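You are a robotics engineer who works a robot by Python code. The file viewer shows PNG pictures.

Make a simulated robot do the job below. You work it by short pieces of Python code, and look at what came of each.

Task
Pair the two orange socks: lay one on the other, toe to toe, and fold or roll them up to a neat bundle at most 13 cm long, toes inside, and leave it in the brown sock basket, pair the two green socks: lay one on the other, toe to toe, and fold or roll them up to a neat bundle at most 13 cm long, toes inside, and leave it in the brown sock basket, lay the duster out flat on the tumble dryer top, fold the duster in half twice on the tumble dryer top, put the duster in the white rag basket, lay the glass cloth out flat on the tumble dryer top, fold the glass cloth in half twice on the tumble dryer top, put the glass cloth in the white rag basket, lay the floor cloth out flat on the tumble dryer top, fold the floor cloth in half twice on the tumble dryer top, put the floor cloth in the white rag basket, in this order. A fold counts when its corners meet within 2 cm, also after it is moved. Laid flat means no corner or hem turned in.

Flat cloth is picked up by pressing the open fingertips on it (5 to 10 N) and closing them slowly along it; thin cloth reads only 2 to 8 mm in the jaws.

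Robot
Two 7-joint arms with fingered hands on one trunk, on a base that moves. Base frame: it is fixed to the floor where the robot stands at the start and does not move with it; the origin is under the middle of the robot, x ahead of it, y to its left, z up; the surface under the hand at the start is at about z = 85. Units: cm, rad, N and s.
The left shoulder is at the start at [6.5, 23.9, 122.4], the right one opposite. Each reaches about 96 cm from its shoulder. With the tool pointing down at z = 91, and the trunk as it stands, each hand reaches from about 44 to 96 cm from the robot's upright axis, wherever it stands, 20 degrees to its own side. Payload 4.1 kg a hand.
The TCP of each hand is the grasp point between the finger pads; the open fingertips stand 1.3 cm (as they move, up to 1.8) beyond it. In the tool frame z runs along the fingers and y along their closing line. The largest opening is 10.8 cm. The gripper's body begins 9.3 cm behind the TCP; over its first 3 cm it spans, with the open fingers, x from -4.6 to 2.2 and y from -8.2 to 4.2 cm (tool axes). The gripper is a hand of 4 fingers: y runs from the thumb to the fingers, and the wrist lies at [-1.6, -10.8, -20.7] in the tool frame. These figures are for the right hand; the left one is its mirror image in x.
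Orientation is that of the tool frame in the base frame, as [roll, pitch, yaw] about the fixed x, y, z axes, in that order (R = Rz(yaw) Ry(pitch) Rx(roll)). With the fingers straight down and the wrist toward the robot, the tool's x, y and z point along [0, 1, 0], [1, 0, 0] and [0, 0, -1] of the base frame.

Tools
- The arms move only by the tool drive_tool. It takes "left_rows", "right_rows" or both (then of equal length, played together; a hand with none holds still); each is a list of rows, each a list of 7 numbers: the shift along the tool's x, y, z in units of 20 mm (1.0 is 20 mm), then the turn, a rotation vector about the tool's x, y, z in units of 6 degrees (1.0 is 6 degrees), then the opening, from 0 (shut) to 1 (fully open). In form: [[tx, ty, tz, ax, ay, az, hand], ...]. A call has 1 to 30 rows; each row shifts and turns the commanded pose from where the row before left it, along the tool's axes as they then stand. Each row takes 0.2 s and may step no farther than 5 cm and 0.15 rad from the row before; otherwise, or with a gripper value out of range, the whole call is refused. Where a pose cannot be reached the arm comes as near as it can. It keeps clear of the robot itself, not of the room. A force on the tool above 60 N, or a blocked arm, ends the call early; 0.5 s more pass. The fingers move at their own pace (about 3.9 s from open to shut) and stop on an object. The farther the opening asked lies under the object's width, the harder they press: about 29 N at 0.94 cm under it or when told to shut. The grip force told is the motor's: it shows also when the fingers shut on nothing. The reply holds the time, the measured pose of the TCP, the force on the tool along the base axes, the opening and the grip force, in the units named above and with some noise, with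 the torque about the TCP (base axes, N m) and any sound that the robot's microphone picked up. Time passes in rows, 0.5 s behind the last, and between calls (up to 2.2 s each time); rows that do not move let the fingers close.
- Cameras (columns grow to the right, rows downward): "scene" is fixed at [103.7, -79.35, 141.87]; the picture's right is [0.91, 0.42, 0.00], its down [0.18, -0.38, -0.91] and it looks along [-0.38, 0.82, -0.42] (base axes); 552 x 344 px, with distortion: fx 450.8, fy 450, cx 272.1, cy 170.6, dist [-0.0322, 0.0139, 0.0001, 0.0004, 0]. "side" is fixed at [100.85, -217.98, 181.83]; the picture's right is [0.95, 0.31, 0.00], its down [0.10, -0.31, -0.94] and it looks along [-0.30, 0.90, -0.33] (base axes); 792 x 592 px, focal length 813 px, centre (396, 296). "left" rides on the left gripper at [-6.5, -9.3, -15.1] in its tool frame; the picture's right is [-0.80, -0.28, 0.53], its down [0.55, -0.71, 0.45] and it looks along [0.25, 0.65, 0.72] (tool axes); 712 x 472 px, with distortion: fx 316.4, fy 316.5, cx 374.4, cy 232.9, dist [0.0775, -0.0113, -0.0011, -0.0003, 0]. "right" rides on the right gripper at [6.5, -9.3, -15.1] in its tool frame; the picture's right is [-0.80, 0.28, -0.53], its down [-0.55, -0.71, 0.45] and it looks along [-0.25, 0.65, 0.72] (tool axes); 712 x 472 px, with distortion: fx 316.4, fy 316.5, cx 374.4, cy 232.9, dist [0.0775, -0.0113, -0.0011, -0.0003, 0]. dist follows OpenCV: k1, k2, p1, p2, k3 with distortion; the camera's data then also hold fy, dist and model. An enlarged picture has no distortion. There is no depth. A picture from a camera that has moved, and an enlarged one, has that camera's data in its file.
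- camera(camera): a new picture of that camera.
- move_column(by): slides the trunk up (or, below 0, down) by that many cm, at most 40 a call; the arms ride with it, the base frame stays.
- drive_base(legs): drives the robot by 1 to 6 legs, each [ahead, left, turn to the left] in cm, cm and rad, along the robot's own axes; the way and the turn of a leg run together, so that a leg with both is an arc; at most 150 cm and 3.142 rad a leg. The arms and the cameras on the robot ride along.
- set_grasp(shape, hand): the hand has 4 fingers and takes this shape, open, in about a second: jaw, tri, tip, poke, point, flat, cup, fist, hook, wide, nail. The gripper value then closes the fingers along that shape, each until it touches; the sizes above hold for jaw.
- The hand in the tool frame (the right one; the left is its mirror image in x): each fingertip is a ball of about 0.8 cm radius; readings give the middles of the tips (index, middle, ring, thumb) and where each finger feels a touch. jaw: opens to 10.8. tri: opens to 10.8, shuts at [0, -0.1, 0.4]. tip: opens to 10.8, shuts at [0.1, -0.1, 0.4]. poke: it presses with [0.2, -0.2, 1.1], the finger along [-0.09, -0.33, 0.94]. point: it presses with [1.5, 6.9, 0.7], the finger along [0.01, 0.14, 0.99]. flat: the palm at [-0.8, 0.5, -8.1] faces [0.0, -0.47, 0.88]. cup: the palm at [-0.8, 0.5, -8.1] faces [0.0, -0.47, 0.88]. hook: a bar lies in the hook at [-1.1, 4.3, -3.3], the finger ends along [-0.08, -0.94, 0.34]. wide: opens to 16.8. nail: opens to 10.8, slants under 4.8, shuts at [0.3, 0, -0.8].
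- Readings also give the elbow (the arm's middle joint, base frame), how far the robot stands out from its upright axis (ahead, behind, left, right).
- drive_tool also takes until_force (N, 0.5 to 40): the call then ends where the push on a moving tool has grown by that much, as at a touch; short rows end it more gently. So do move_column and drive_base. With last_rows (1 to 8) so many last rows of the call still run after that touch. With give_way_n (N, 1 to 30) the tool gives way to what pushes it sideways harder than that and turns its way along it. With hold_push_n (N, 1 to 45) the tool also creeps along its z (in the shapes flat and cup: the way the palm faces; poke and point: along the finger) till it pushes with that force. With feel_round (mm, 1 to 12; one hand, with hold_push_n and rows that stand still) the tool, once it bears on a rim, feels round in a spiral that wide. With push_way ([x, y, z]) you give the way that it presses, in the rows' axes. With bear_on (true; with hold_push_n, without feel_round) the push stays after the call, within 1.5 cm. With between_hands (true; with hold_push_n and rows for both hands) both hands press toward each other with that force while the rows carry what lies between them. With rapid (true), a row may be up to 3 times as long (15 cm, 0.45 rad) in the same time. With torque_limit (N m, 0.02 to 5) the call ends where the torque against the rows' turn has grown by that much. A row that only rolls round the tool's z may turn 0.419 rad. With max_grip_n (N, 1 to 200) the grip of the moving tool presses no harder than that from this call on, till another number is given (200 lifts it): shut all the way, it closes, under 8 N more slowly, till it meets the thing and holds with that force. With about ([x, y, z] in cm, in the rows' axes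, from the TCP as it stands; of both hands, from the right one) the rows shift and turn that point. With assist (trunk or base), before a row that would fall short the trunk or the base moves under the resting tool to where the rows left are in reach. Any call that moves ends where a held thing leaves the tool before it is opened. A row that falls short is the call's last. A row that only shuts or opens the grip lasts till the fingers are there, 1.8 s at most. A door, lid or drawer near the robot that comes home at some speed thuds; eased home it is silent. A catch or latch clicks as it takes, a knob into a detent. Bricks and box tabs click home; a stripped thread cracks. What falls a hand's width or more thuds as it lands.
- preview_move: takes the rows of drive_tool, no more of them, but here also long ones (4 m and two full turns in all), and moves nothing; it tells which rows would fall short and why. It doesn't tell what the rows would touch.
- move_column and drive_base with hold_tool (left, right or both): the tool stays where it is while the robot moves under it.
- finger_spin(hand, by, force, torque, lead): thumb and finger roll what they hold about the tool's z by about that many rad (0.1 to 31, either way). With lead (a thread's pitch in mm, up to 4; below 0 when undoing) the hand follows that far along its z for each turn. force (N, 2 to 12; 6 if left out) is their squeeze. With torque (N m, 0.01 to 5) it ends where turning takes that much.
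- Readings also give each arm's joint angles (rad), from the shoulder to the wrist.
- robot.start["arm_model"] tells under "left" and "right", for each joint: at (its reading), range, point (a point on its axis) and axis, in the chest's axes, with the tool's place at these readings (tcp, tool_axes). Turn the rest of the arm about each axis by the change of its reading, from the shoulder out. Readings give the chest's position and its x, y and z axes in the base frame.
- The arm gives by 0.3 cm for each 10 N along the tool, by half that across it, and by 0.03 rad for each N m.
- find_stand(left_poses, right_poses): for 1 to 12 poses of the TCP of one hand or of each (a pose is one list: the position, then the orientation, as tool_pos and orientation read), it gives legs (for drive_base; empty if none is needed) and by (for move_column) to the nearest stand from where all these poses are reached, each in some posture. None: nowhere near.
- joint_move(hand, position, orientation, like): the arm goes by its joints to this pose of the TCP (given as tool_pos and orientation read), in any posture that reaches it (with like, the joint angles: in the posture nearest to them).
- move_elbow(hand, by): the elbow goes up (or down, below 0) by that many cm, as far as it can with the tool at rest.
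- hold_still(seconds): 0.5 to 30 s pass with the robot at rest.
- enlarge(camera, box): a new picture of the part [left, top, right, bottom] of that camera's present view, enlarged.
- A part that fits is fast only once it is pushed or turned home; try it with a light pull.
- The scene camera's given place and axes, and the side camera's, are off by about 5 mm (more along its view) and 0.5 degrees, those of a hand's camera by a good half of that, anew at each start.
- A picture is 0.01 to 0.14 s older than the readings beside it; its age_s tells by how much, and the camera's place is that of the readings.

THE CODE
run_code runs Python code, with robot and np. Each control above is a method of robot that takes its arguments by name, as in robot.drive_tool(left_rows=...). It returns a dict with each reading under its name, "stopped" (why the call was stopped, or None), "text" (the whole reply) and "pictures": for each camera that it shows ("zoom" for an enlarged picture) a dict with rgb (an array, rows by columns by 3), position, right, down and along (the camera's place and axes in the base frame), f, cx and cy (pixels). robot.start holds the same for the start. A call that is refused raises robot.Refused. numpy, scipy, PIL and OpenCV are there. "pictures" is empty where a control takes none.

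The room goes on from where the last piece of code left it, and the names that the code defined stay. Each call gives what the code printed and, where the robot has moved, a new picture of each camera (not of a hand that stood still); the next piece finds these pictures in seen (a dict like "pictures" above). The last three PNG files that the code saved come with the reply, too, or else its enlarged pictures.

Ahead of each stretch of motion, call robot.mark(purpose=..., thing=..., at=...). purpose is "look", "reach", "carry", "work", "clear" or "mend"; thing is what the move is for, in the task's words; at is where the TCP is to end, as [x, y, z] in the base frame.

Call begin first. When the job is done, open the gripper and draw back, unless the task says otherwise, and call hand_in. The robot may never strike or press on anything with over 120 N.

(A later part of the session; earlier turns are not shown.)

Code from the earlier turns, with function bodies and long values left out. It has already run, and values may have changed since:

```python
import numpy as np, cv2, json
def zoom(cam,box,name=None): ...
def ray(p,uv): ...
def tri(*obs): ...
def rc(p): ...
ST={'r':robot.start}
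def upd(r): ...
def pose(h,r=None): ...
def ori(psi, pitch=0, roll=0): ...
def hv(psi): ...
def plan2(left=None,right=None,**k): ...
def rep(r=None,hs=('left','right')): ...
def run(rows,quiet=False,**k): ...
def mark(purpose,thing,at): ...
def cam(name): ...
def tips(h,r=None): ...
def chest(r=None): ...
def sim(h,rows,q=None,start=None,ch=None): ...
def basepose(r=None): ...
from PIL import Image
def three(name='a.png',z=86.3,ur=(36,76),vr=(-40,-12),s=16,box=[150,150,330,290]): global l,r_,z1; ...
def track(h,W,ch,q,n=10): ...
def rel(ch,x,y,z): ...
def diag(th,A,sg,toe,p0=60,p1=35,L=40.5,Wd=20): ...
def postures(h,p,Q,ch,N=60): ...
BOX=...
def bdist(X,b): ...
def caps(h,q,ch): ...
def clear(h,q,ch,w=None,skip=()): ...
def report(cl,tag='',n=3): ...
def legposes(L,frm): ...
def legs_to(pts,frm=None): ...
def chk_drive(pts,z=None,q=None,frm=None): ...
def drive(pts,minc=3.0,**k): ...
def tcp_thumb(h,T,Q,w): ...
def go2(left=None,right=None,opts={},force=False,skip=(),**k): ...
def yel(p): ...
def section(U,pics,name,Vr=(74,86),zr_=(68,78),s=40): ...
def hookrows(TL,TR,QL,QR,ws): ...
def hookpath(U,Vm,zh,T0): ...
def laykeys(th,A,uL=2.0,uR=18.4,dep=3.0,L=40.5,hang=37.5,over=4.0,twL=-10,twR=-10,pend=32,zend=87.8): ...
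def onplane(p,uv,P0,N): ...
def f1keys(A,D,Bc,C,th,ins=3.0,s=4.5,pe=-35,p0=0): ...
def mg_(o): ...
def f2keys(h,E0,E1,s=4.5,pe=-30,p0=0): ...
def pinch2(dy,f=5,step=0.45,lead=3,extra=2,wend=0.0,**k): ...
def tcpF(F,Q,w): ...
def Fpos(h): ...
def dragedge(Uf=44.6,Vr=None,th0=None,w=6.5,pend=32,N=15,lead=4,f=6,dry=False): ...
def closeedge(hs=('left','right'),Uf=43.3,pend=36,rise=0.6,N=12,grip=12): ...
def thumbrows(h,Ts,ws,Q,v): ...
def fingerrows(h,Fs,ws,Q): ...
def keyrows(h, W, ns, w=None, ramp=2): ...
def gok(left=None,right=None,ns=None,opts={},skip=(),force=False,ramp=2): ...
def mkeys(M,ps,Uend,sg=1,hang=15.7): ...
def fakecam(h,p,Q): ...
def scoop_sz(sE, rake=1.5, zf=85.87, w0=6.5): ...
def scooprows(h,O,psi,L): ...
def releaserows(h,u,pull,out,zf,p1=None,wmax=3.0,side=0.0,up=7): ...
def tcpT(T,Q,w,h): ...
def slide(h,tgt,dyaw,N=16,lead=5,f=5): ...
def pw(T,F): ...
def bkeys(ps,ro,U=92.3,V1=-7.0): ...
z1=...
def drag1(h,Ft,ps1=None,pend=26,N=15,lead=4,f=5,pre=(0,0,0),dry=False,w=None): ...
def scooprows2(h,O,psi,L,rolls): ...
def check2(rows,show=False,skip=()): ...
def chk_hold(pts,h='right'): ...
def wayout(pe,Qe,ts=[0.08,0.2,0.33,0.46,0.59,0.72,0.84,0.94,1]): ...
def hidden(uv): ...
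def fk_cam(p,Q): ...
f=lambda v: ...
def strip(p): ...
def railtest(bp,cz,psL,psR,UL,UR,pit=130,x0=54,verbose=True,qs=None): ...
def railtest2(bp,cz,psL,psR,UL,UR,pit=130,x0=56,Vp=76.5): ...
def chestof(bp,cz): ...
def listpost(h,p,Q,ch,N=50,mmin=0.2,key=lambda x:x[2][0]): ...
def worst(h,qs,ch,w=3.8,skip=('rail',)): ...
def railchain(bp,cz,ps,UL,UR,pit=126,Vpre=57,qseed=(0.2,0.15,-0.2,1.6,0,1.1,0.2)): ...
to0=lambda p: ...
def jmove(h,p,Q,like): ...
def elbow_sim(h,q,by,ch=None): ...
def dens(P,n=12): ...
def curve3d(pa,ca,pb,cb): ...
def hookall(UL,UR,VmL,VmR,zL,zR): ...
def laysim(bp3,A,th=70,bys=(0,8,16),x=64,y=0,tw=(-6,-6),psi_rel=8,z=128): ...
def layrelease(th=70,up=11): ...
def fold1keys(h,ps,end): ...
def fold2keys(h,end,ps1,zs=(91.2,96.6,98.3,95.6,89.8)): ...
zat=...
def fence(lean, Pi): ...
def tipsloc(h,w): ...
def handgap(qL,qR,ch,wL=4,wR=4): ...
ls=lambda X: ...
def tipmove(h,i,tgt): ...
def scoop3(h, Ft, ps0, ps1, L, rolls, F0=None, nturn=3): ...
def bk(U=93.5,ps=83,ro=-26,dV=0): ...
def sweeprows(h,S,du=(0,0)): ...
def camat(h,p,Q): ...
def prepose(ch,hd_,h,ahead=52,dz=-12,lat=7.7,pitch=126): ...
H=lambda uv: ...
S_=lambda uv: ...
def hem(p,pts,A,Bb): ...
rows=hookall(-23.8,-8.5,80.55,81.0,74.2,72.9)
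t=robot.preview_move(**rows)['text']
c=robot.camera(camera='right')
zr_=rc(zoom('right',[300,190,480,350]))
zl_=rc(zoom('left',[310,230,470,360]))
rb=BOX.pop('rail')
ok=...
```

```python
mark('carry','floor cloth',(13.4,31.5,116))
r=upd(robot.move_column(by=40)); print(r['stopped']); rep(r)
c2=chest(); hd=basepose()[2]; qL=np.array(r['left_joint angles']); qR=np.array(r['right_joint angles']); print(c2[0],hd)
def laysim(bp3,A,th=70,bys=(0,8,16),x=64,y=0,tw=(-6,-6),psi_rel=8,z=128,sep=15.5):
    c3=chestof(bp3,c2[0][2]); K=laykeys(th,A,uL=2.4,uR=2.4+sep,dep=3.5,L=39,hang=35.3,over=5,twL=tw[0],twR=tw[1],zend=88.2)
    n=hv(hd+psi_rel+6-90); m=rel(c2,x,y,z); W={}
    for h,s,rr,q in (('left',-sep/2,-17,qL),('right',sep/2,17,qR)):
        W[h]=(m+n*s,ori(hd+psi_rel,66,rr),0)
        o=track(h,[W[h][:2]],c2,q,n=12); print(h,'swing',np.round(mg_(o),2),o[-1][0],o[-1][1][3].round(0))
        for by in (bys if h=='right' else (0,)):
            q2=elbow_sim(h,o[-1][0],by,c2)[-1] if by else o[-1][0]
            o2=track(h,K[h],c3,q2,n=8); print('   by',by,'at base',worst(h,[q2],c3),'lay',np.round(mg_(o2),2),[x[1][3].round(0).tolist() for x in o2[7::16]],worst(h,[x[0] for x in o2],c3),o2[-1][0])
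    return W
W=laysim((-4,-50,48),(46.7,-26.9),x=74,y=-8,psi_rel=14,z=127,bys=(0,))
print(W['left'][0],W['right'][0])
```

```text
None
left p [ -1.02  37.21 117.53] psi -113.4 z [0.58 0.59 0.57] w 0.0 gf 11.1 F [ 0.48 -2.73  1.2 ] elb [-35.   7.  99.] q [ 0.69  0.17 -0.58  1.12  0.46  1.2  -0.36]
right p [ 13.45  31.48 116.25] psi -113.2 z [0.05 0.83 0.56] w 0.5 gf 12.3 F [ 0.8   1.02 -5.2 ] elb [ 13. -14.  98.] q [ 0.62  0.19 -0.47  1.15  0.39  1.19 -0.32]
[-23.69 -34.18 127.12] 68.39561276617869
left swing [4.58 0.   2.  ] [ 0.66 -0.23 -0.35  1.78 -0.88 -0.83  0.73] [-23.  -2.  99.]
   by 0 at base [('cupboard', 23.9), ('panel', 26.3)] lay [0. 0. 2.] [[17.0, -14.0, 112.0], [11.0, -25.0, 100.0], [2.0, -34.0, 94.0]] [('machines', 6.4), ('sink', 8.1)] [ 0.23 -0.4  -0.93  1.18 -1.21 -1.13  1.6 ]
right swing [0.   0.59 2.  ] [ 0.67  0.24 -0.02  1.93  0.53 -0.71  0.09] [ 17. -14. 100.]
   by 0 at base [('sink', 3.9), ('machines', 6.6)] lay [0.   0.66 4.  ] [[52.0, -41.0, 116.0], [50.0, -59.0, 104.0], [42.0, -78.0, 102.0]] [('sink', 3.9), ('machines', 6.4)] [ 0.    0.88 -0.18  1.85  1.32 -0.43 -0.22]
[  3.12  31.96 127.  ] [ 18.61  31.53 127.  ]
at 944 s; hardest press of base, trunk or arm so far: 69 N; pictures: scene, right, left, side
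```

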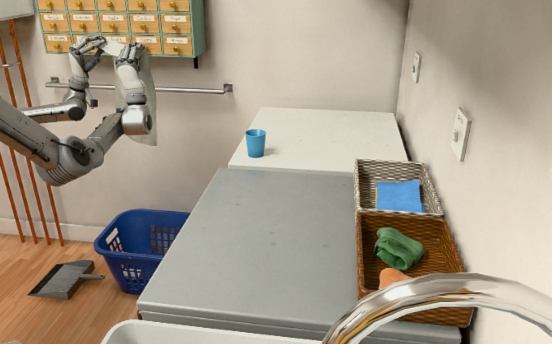

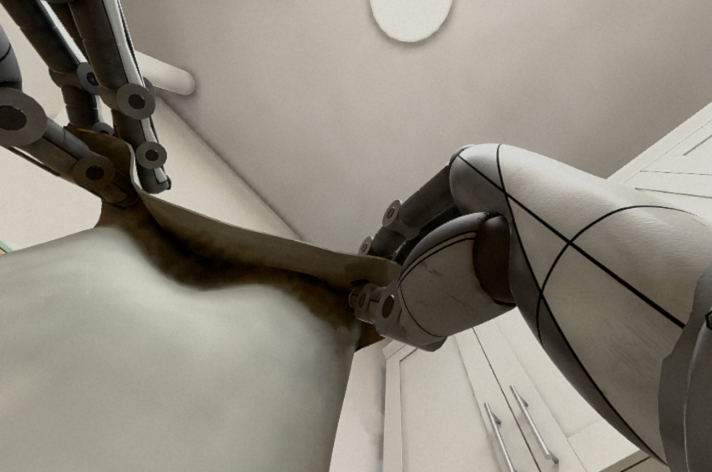

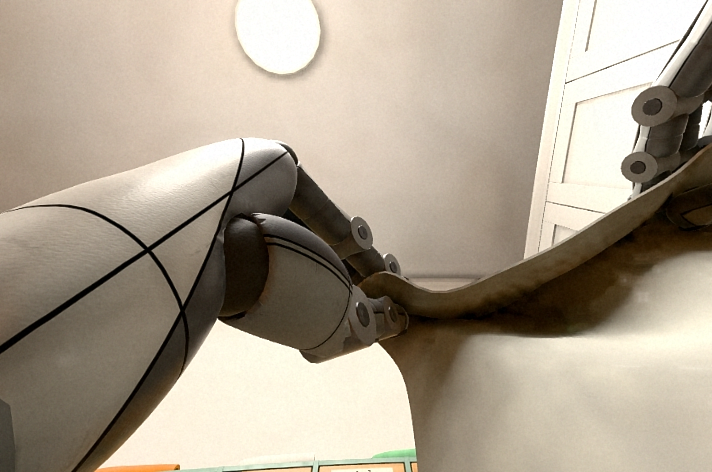

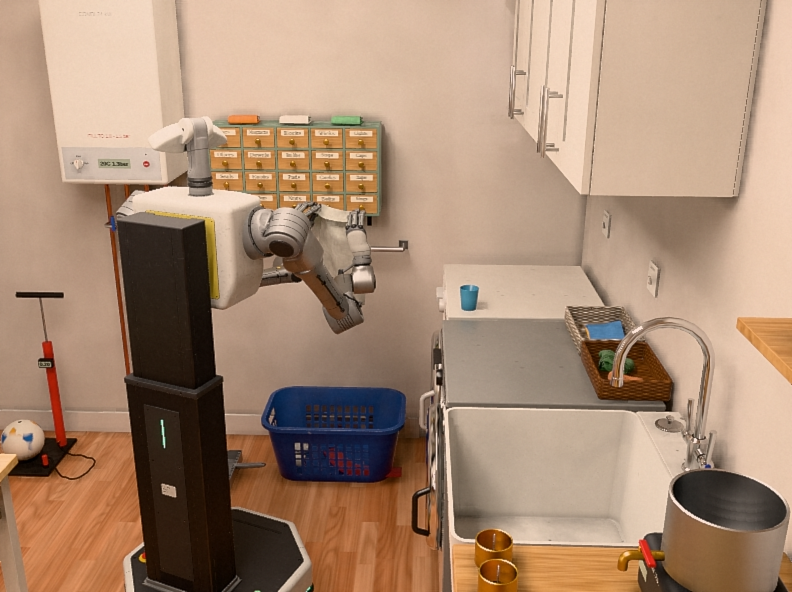

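```python
pL,QL_=pose('left'); pR,QR_=pose('right')
def swingkeys(x,y,z,psi_rel,pitch,sep=15.5,dzLR=0,twist=6):
    n=hv(hd+psi_rel+twist-90); m=rel(c2,x,y,z)
    return {'left':(m-n*sep/2+[0,0,dzLR/2],ori(hd+psi_rel,pitch,-17),0),'right':(m+n*sep/2-[0,0,dzLR/2],ori(hd+psi_rel,pitch,17),0)}
print(c2[1].T@((pL+pR)/2-c2[0]))
Wf=swingkeys(74,-8,127,14,66)
for nm,mid in (('direct',None),('yawfirst',swingkeys(74,-6,121,14,108)),('yawlast',swingkeys(74,-1,124,-2,70,twist=2)),('left',swingkeys(74,4,123,-6,85,twist=2)),('high',swingkeys(74,0,128,2,85,twist=2))):
    Ks={h:([mid[h]] if mid else [])+[Wf[h]] for h in ('left','right')}
    s=''
    for h,q in (('left',qL),('right',qR)):
        o=track(h,[k[:2] for k in Ks[h]],c2,q,n=20); qq=np.array([x[0] for x in o]); s+=' | %s %s q %s dq %.2f'%(h,np.round(mg_(o),2),o[-1][0].round(1),np.abs(np.diff(qq,axis=0)).max())
    rows=plan2(Ks['left'],Ks['right'],wv=5); t=robot.preview_move(**rows)['text']
    print(nm,s,len(rows['left_rows']),t[:150].split('\n')[0])
```

```text
[74.76 -2.72 -9.88]
direct  | left [4.76 0.   2.  ] q [ 0.6 -0.3 -0.3  1.8 -0.9 -0.8  0.7] dq 0.86 | right [0.   0.59 4.  ] q [ 0.7  0.3 -0.   1.9  0.5 -0.7  0.1] dq 0.10 15 every row is in reach
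yawfirst  | left [4.54 0.   2.  ] q [ 0.7  0.1 -0.3  2.1  2.6  1.1 -2.5] dq 0.74 | right [0.  0.6 4. ] q [ 0.7  0.3 -0.1  1.9  0.5 -0.6  0.2] dq 0.07 16 every row is in reach
yawlast  | left [0. 0. 2.] q [ 0.6 -0.4 -0.2  1.8 -0.9 -0.7  0.5] dq 0.11 | right [0. 0. 2.] q [ 0.7  0.   0.2  1.9  0.6 -0.9 -0.2] dq 0.10 17 every row is in reach
left  | left [0. 0. 2.] q [ 0.6 -0.4 -0.2  1.8 -0.9 -0.7  0.5] dq 0.12 | right [0. 0. 2.] q [ 0.7  0.2  0.   1.9  0.5 -0.7  0. ] dq 0.32 16 every row is in reach
high  | left [0. 0. 2.] q [ 0.6 -0.4 -0.2  1.8 -0.9 -0.7  0.5] dq 0.10 | right [0.   0.18 2.  ] q [ 0.7  0.1  0.1  1.9  0.6 -0.8 -0.1] dq 0.08 15 every row is in reach
at 945 s; hardest press of base, trunk or arm so far: 69 N; pictures: scene, side
```

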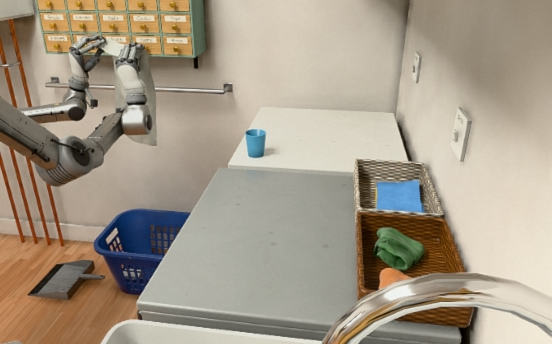

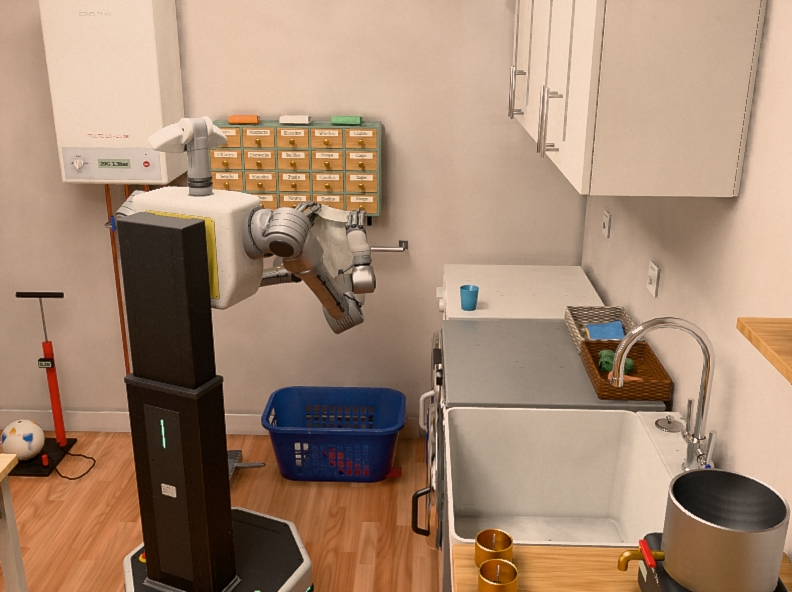

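```python
mid=swingkeys(74,0,127,2,85,twist=2); m0=swingkeys(74.5,-1.5,122,0,106,twist=0.5,dzLR=0.6)
Ks={h:[m0[h],mid[h],Wf[h]] for h in ('left','right')}
rows={}; 
for h in Ks: rows.update(keyrows(h,Ks[h],[5,5,6]))
oL=sim('left',rows['left_rows']); oR=sim('right',rows['right_rows'])
print([round(float(np.linalg.norm(a[2]-b[2])),1) for a,b in zip(oL,oR)])
mark('carry','floor cloth',Wf['right'][0])
r=gok(left=Ks['left'],right=Ks['right'],ns=[5,5,6])
```

```text
[15.6, 15.5, 15.5, 15.5, 15.5, 15.5, 15.5, 15.5, 15.5, 15.5, 15.5, 15.4, 15.4, 15.3, 15.3, 15.4, 15.4, 15.5]
 chk left n 18 margin 0.00(j2) err 0.00 elb [-19.  -7.  99.] q [ 0.63 -0.4  -0.24  1.79 -0.88 -0.72  0.55]
  clear left cabinet 29.0, brackets 38.0, rail 40.6
 chk right n 18 margin 0.18(j2) err 0.00 elb [ 11. -11. 100.] q [ 0.7   0.07  0.15  1.95  0.59 -0.86 -0.14]
  clear right panel 19.8, machines 21.7, cup 24.9
  hands apart 4.2 (row 11)
  step 1.9 cm 4.2 deg
left p [  3.21  31.87 127.05] psi 81.8 z [ 0.4   0.83 -0.39] w 0.0 gf 12.1 F [ 2.76 -0.15  0.4 ] elb [-36.  13. 106.] q [ 0.89  0.3  -0.5   2.06  2.66  1.27 -2.25]
right p [ 18.55  31.51 127.15] psi 82.5 z [-0.17  0.91 -0.39] w 0.46 gf 12.7 F [ 0.12  0.07 -3.1 ] elb [ 20. -15. 101.] q [ 0.66  0.36 -0.13  1.93  0.45 -0.63  0.27]
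at 950 s; hardest press of base, trunk or arm so far: 69 N; pictures: scene, right, left, side
```

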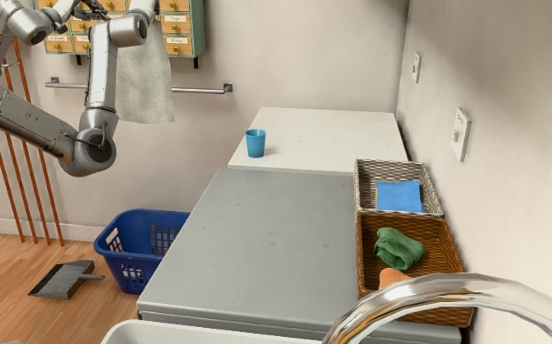

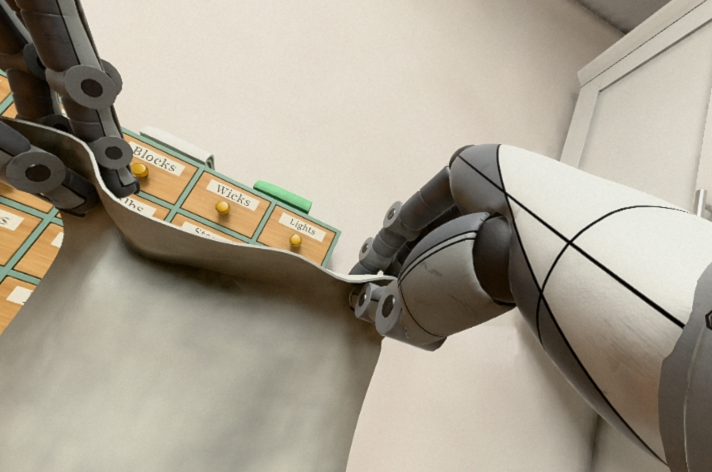

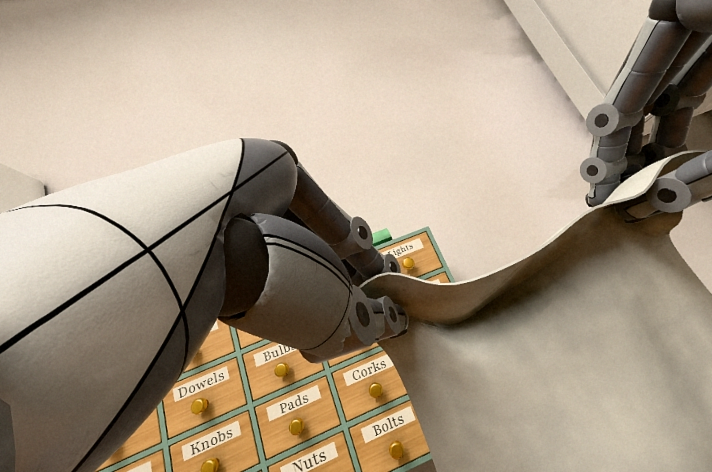

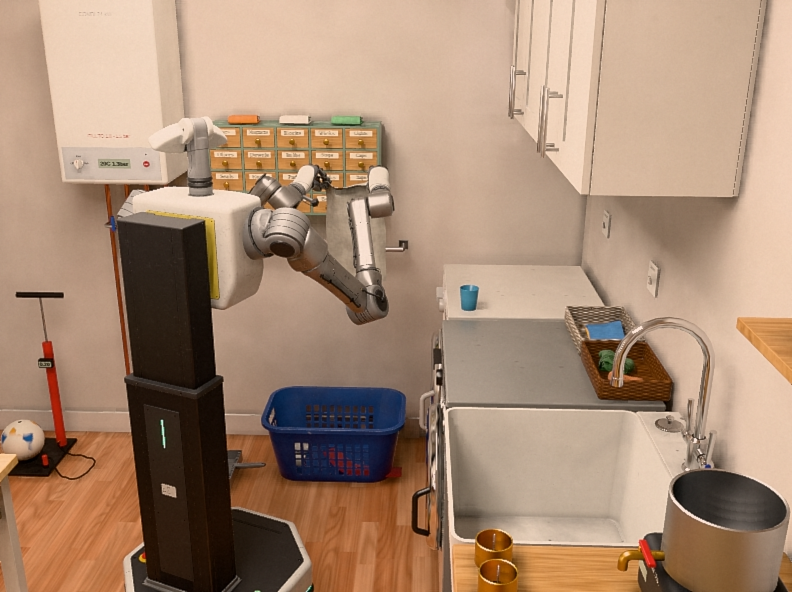

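```python
qL=np.array(ST['r']['left_joint angles']); qR=np.array(ST['r']['right_joint angles']); c2=chest()
gs=cam('scene'); gd=zat('side',[10,34,108],50,50); Image.fromarray(gd['rgb']).save('a.png')
zs_=zat('scene',[12,34,93],45,30); Image.fromarray(zs_['rgb']).save('b.png')
A=(46.7,-26.9)
K=laykeys(70,A,uL=2.4,uR=17.9,dep=3.5,L=39,hang=35.5,over=5,twL=-6,twR=-6,zend=88.2)
for bp in ((-4,-50,48),(-4,-48,45),(-4,-46,42)):
    c3=chestof(bp,c2[0][2])
    for h,q in (('left',qL),('right',qR)):
        o2=track(h,K[h],c3,q,n=8); print(bp,h,'at base',worst(h,[q],c3),'lay',np.round(mg_(o2),2),worst(h,[x[0] for x in o2],c3))
        if h=='left':
            for x in o2[7::8]: print('      ',x[2].round(0),x[0].round(2),x[1][3].round(0),round(x[3],2))
chk_drive([(-20,-46,63),(-4,-50,48)])
```

```text
(-4, -50, 48) left at base [('cupboard', 23.8), ('panel', 35.6)] lay [0.   0.16 2.  ] [('machines', 6.4), ('sink', 8.1)]
       [ 63.  12. 123.] [ 1.19  0.07 -0.47  1.13  2.47  0.88 -1.91] [ 13.  -6. 115.] 0.0
       [ 63.  10. 120.] [ 1.12  0.05 -0.5   1.2   2.41  0.91 -1.88] [ 13.  -6. 112.] 0.0
       [ 58.  -3. 109.] [ 0.84 -0.05 -0.65  1.51  2.35  1.16 -1.94] [  9. -12. 103.] 0.0
       [ 54. -14.  97.] [ 0.61 -0.15 -0.8   1.58  2.29  1.29 -1.89] [  6. -19.  97.] 0.0
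       [ 50. -24.  88.] [ 0.43 -0.25 -0.94  1.56  2.26  1.37 -1.81] [  3. -26.  94.] 0.0
(-4, -50, 48) right at base [('sink', 4.5), ('machines', 7.5)] lay [0.01 0.64 4.  ] [('tap', 2.1), ('sink', 3.9)]
(-4, -48, 45) left at base [('cupboard', 21.4), ('panel', 33.6)] lay [0.   0.16 2.  ] [('machines', 6.4), ('sink', 8.1)]
       [ 63.  12. 123.] [ 1.14  0.11 -0.47  1.25  2.48  0.96 -1.96] [ 14.  -3. 113.] 0.0
       [ 63.  10. 120.] [ 1.07  0.09 -0.5   1.31  2.42  0.98 -1.93] [ 13.  -4. 111.] 0.0
       [ 58.  -3. 109.] [ 0.81 -0.02 -0.65  1.58  2.34  1.21 -1.96] [ 10. -10. 102.] 0.0
       [ 54. -14.  97.] [ 0.59 -0.14 -0.81  1.63  2.26  1.35 -1.89] [  7. -18.  97.] 0.0
       [ 50. -24.  88.] [ 0.41 -0.24 -0.94  1.58  2.23  1.42 -1.8 ] [  4. -24.  94.] 0.0
(-4, -48, 45) right at base [('sink', 4.5), ('machines', 7.6)] lay [0.01 0.65 4.  ] [('tap', 3.1), ('sink', 3.9)]
(-4, -46, 42) left at base [('cupboard', 19.2), ('panel', 31.5)] lay [0.   0.17 2.  ] [('machines', 6.4), ('sink', 8.1)]
       [ 63.  12. 123.] [ 1.09  0.15 -0.46  1.36  2.49  1.03 -2.  ] [ 14.  -1. 112.] 0.0
       [ 63.  10. 119.] [ 1.02  0.13 -0.5   1.41  2.42  1.05 -1.96] [ 14.  -2. 109.] 0.0
       [ 58.  -3. 109.] [ 0.78  0.   -0.65  1.64  2.32  1.27 -1.98] [ 11.  -9. 101.] 0.0
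       [ 54. -14.  97.] [ 0.57 -0.12 -0.82  1.67  2.23  1.4  -1.9 ] [  7. -16.  96.] 0.0
       [ 50. -24.  88.] [ 0.4  -0.23 -0.95  1.61  2.2   1.47 -1.79] [  5. -23.  94.] 0.0
(-4, -46, 42) right at base [('sink', 4.5), ('machines', 7.6)] lay [0.02 0.66 4.  ] [('sink', 3.9), ('tap', 4.3)]
  clear left cupboard 24.9, panel 35.6, cabinet 35.9
  clear right sink 4.5, machines 7.5, panel 10.0
  base U max -4.0 V max -35.7
at 950 s; hardest press of base, trunk or arm so far: 69 N; pictures: a.png, b.png
```

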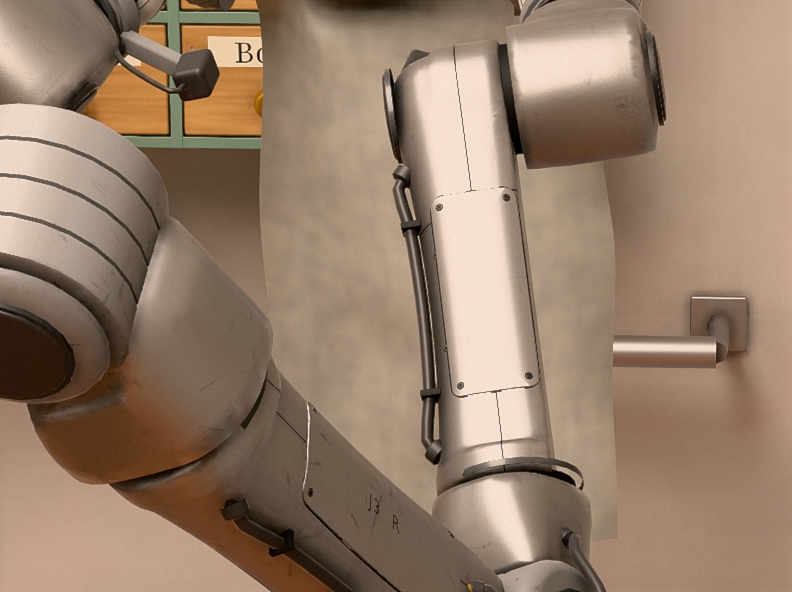

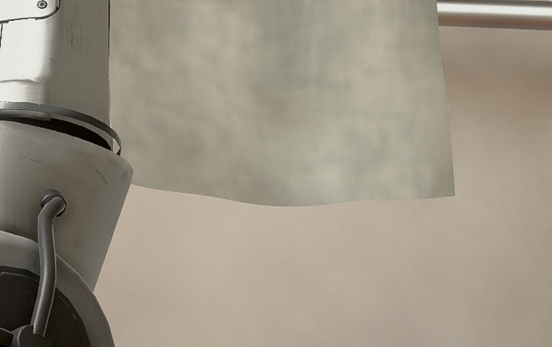

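```python
mark('carry','floor cloth',K['right'][0][0])
ok=drive([(-20,-45,61),(-4,-47.5,44.5)],minc=3.5)
if ok:
    r=go2(left=[K['left'][0]],right=[K['right'][0]],v=2.5)
    if r:
        X=(K['left'][0][0]+K['right'][0][0])/2; X[2]=89
        zs_=zat('scene',X,70,44); zd_=zat('side',X,56,42)
        for n,p in (('a.png',zs_),('b.png',zd_)): Image.fromarray(p['rgb']).save(n)
print(K['left'][0][0],K['right'][0][0])
```

```text
clear left cupboard 22.3, panel 33.2, machines 34.5
  clear right sink 4.5, machines 7.5, panel 10.0
  base U max -4.0 V max -35.6
base [ -4.2 -46.8  45.3] 3.2 s None
 chk left n 10 margin 0.21(j5) err 0.00 elb [ 14.  -3. 113.] q [ 1.14  0.09 -0.48  1.27  2.47  0.98 -1.96]
  clear left cupboard 15.1, machines 29.7, panel 30.8
 chk right n 10 margin 0.61(j4) err 0.00 elb [ 53. -43. 117.] q [ 1.08  0.61 -0.36  1.02  1.83 -0.35 -0.77]
  clear right sink 4.7, machines 7.7, panel 10.4
  hands apart 6.7 (row 0)
left p [ 63.21  11.83 123.06] psi 64.1 z [ 0.63  0.63 -0.45] w 0.0 gf 12.0 F [ 2.18 -3.72  0.  ] elb [ 13.  -3. 113.] q [ 1.14  0.1  -0.48  1.28  2.48  0.99 -1.97]
right p [ 77.82   6.49 122.91] psi 63.8 z [ 0.11  0.89 -0.45] w 0.46 gf 12.1 F [ 2.1   0.45 -3.2 ] elb [ 53. -43. 117.] q [ 1.07  0.6  -0.34  1.04  1.78 -0.36 -0.74]
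[ 63.32  11.75 123.  ] [ 77.89   6.44 123.  ]
at 958 s; hardest press of base, trunk or arm so far: 69 N; pictures: scene, right, left, side, a.png, b.png
```

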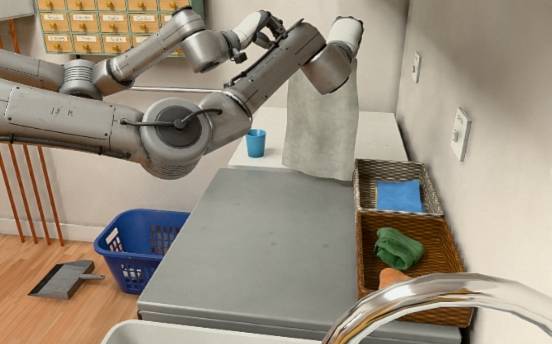

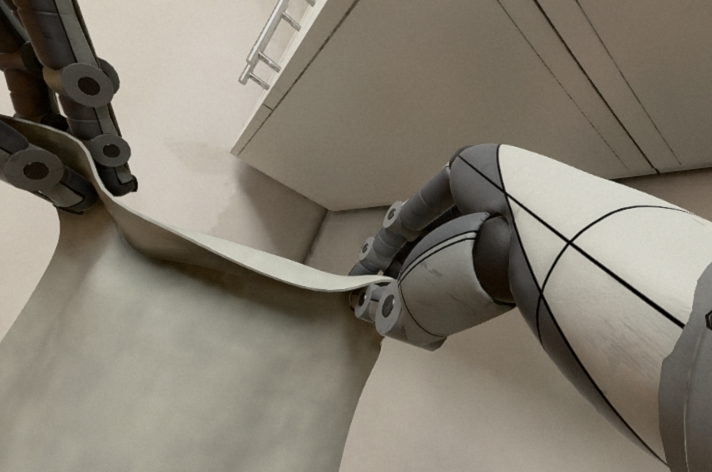

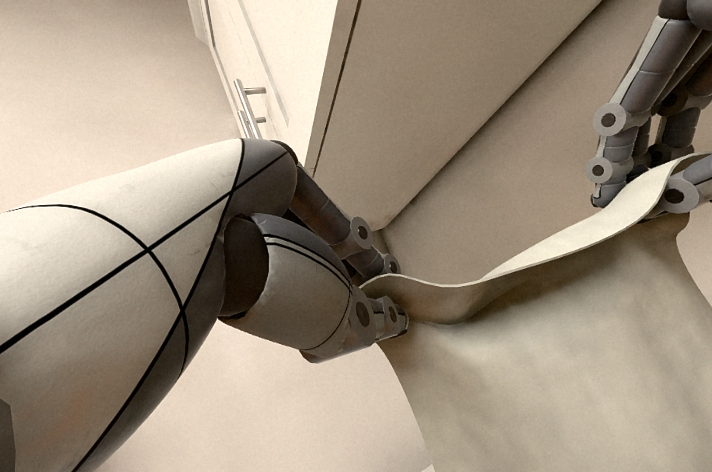

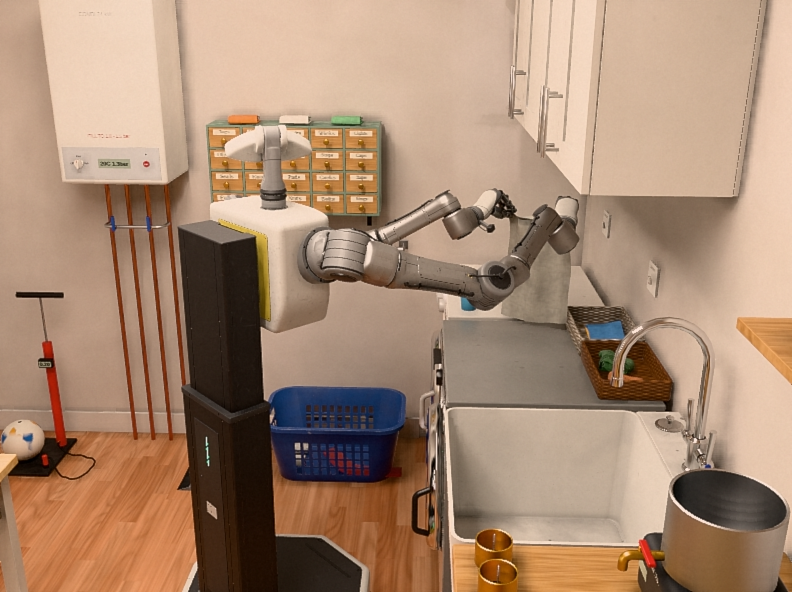

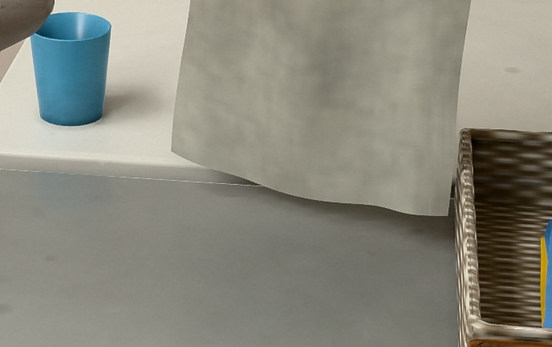

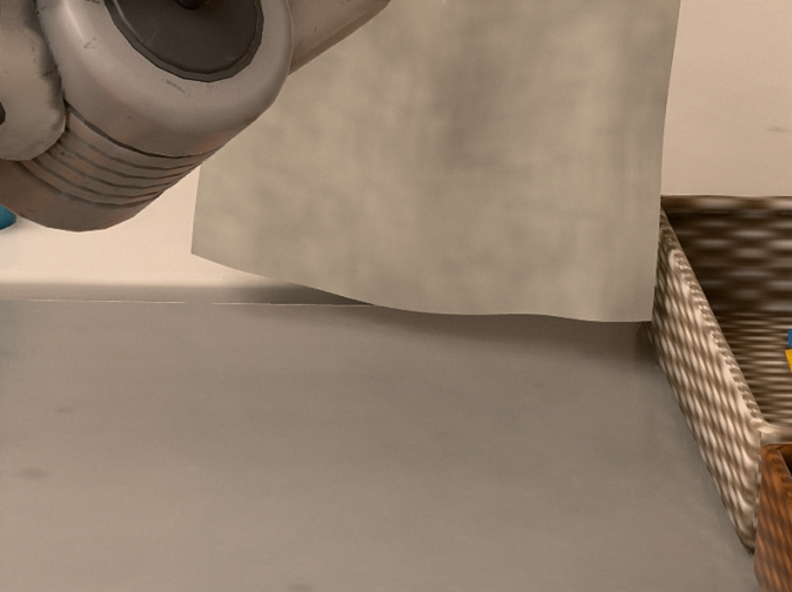

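```python
d=hv(70); n=hv(-20); A3=np.array([A[0],A[1],0.])
for nm,a,b in (('left',(172,151),(192,253)),('right',(448,215),(653,321))):
    X,e=tri((zs_,a),(zd_,b)); print(nm,X,e,'along %.1f across %.1f'%((X-A3)@d,(X-A3)@n))
    for off in (0,1.5,3):
        out=[]
        for p,uv in ((zs_,a),(zd_,b)):
            o,v=ray(p,uv); s=((K['left'][0][0]+d*off-o)@d)/(v@d); Y=o+s*v; out.append([round(float((Y-A3)@n),1),round(float(Y[2]),1)])
        print('    plane +%.1f'%off,out)
print('hands along',(K['left'][0][0]-A3)@d)
```

```text
left [61.86 15.67 87.93] [0.6, 0.6] along 45.2 across -0.3
    plane +0.0 [[1.6, 89.0], [0.3, 89.7]]
    plane +1.5 [[0.8, 88.2], [-0.1, 89.1]]
    plane +3.0 [[-0.0, 87.4], [-0.5, 88.6]]
right [82.14  7.43 88.12] [0.59, 0.59] along 44.4 across 21.6
    plane +0.0 [[22.7, 88.9], [21.6, 89.5]]
    plane +1.5 [[22.2, 88.1], [21.4, 88.9]]
    plane +3.0 [[21.7, 87.3], [21.1, 88.4]]
hands along 41.99999999999999
at 958 s; hardest press of base, trunk or arm so far: 69 N; pictures: none, as the robot has not moved
```

```python
K=laykeys(70,A,uL=2.4,uR=17.9,dep=3.5,L=39,hang=35.0,over=5,twL=-6,twR=-6,zend=88.2)
mark('work','floor cloth',K['right'][-1][0])
r=go2(left=K['left'][1:],right=K['right'][1:],v=2.2)
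if r:
    zs_=rc(zoom('scene',[170,130,370,290])); Image.fromarray(zs_['rgb']).resize((1104,694),Image.LANCZOS).save('a.png')
    print(tips('left'),tips('right'))
```

```text
chk left n 26 margin 0.14(j2) err 0.00 elb [  4. -24.  94.] q [ 0.42 -0.26 -0.97  1.57  2.22  1.44 -1.79]
  clear left machines 6.5, sink 8.0, panel 9.0
 chk right n 26 margin 0.64(j4) err 0.00 elb [ 48. -79. 112.] q [ 0.15  1.2  -0.6   1.87  1.48 -0.05 -0.16]
  clear right sink 3.9, machines 6.5, tap 7.4
  hands apart 6.9 (row 5)
left p [ 50.21 -24.36  88.11] psi 64.1 z [ 0.48  0.33 -0.81] w 0.0 gf 11.6 F [ 0.  -2.6  1.3] elb [ 12. -14. 102.] q [ 0.87 -0.12 -1.27  1.5   2.67  1.75 -1.4 ]
right p [ 64.9  -29.81  88.22] psi 63.9 z [-0.04  0.58 -0.81] w 0.29 gf 11.7 F [-0.37  0.52 -3.  ] elb [ 45. -78. 108.] q [ 0.07  1.08 -0.4   1.86  1.49 -0.22 -0.24]
[[ 51.29 -24.59  88.13]
 [ 49.83 -23.43  87.73]
 [ 47.96 -22.83  87.5 ]
 [ 50.01 -25.16  87.25]] [[ 64.48 -28.52  88.59]
 [ 66.08 -29.23  88.12]
 [ 67.51 -30.21  87.73]
 [ 64.62 -29.9   88.04]]
at 964 s; hardest press of base, trunk or arm so far: 69 N; pictures: scene, right, left, side, a.png
```

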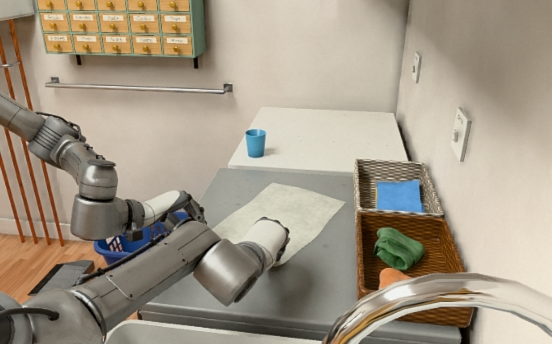

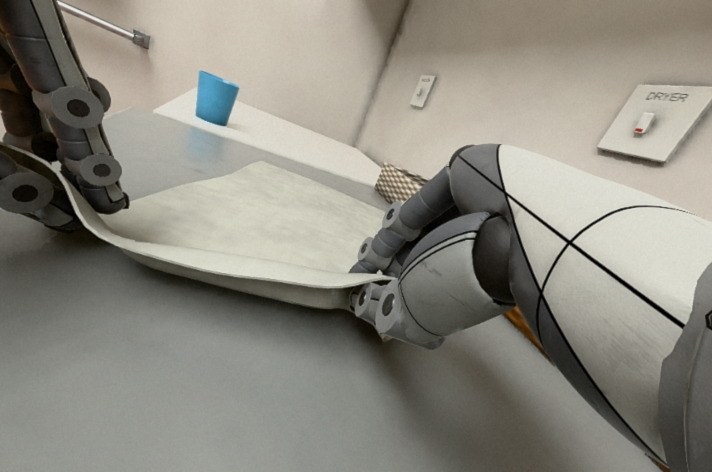

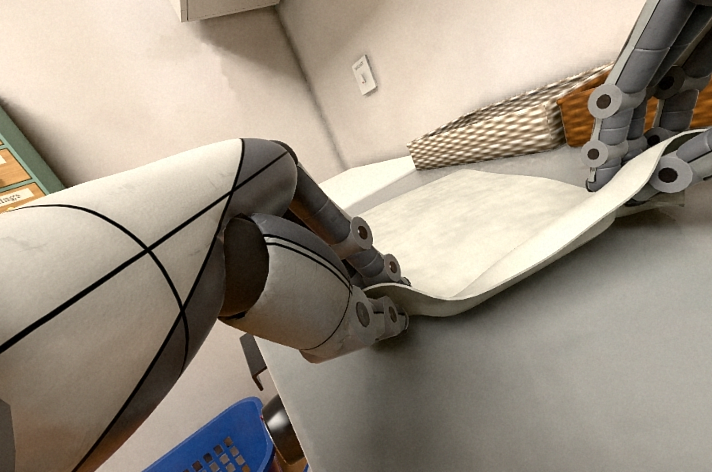

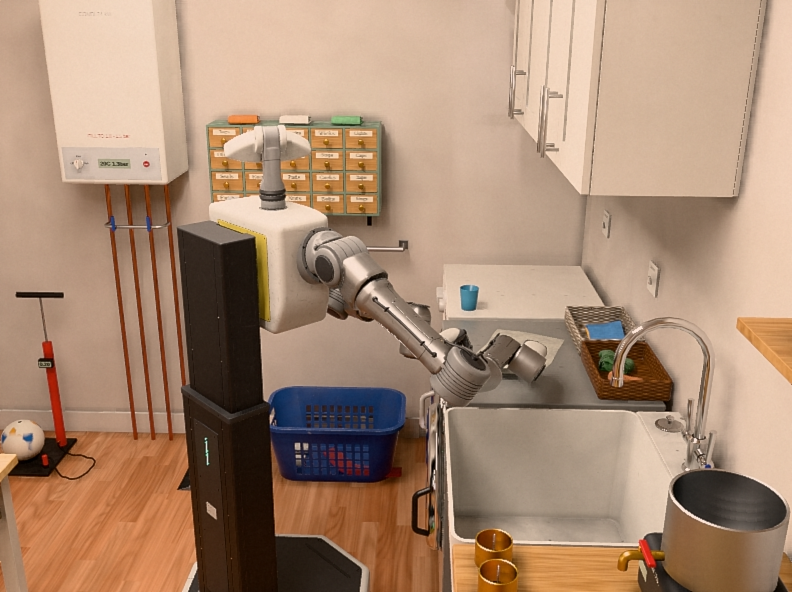

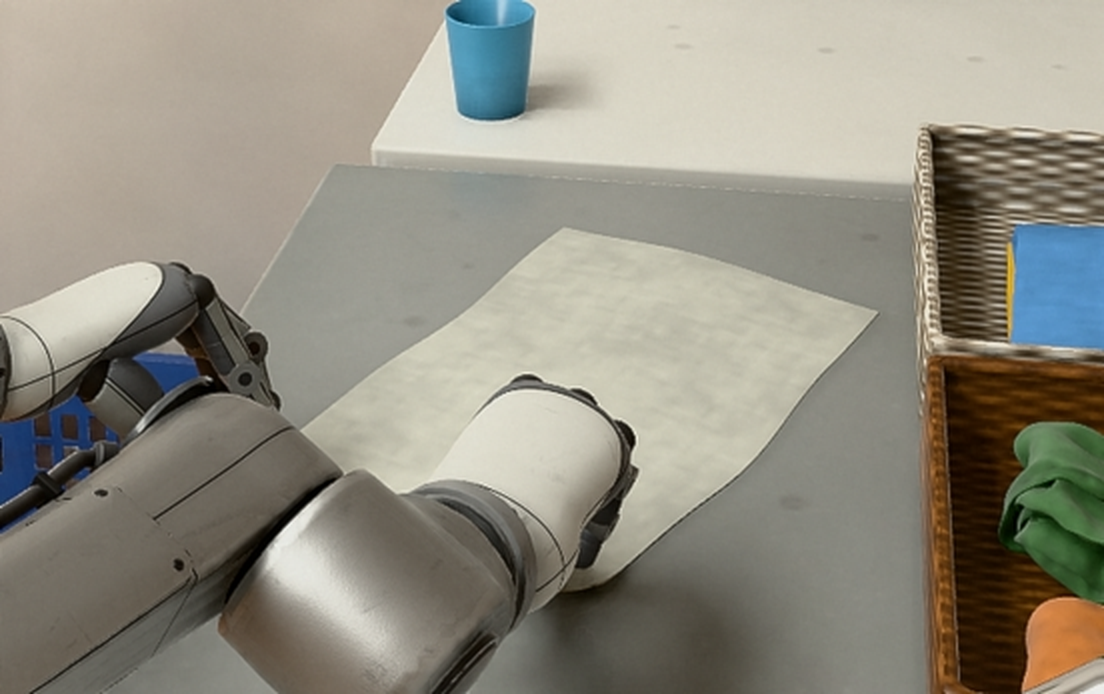

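```python
rows=layrelease(); ok=check2(rows); t=robot.preview_move(**rows)['text']; print(t[:300])
mark('clear','floor cloth',(62.5,-35,99))
if ok and 'every row' in t:
    r=run(rows)
    three('a.png',z=85.2,ur=(40,86),vr=(-42,16),s=9,box=[150,120,380,310])
    Image.fromarray(z1['rgb']).resize((1104,694),Image.LANCZOS).save('b.png')
```

```text
chk left n 13 margin 0.01(j6) err 0.00 elb [ 16. -14. 107.] q [ 1.01 -0.17 -1.15  1.71  2.72  2.   -1.6 ]
  clear left machines 6.8, sink 7.3, panel 9.3
 chk right n 13 margin 0.41(j4) err 0.00 elb [ 45. -84. 117.] q [-0.08  1.33 -0.2   2.11  1.33 -0.23  0.15]
  clear right sink 4.3, tap 6.4, machines 6.8
  hands apart 7.0 (row 8)
every row is in reach
left fingertips at the last pose, as now bent (base frame): [[56.0, -13.9, 100.9], [54.3, -13.1, 100.4], [52.4, -13.0, 100.1], [55.0, -14.7, 99.9]]
right fingertips at the last pose, as now bent (base frame): [[69.6, -14.1, 101.3], [71.4, -14.3, 100.8], [73.1, -14.9, 100.5], [7
left p [ 49.07 -28.13 100.87] psi 64.0 z [ 0.48  0.33 -0.81] w 6.36 gf 0.0 F [ 1.46 -1.45 -0.9 ] elb [ 16. -14. 107.] q [ 1.03 -0.17 -1.16  1.71  2.75  2.01 -1.57]
right p [ 63.76 -33.57 100.98] psi 63.9 z [-0.04  0.58 -0.81] w 6.23 gf 0.0 F [ 2.26  0.3  -2.5 ] elb [ 44. -84. 115.] q [-0.09  1.26 -0.13  2.11  1.35 -0.32  0.09]
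at 968 s; hardest press of base, trunk or arm so far: 69 N; pictures: scene, right, left, side, a.png, b.png
```

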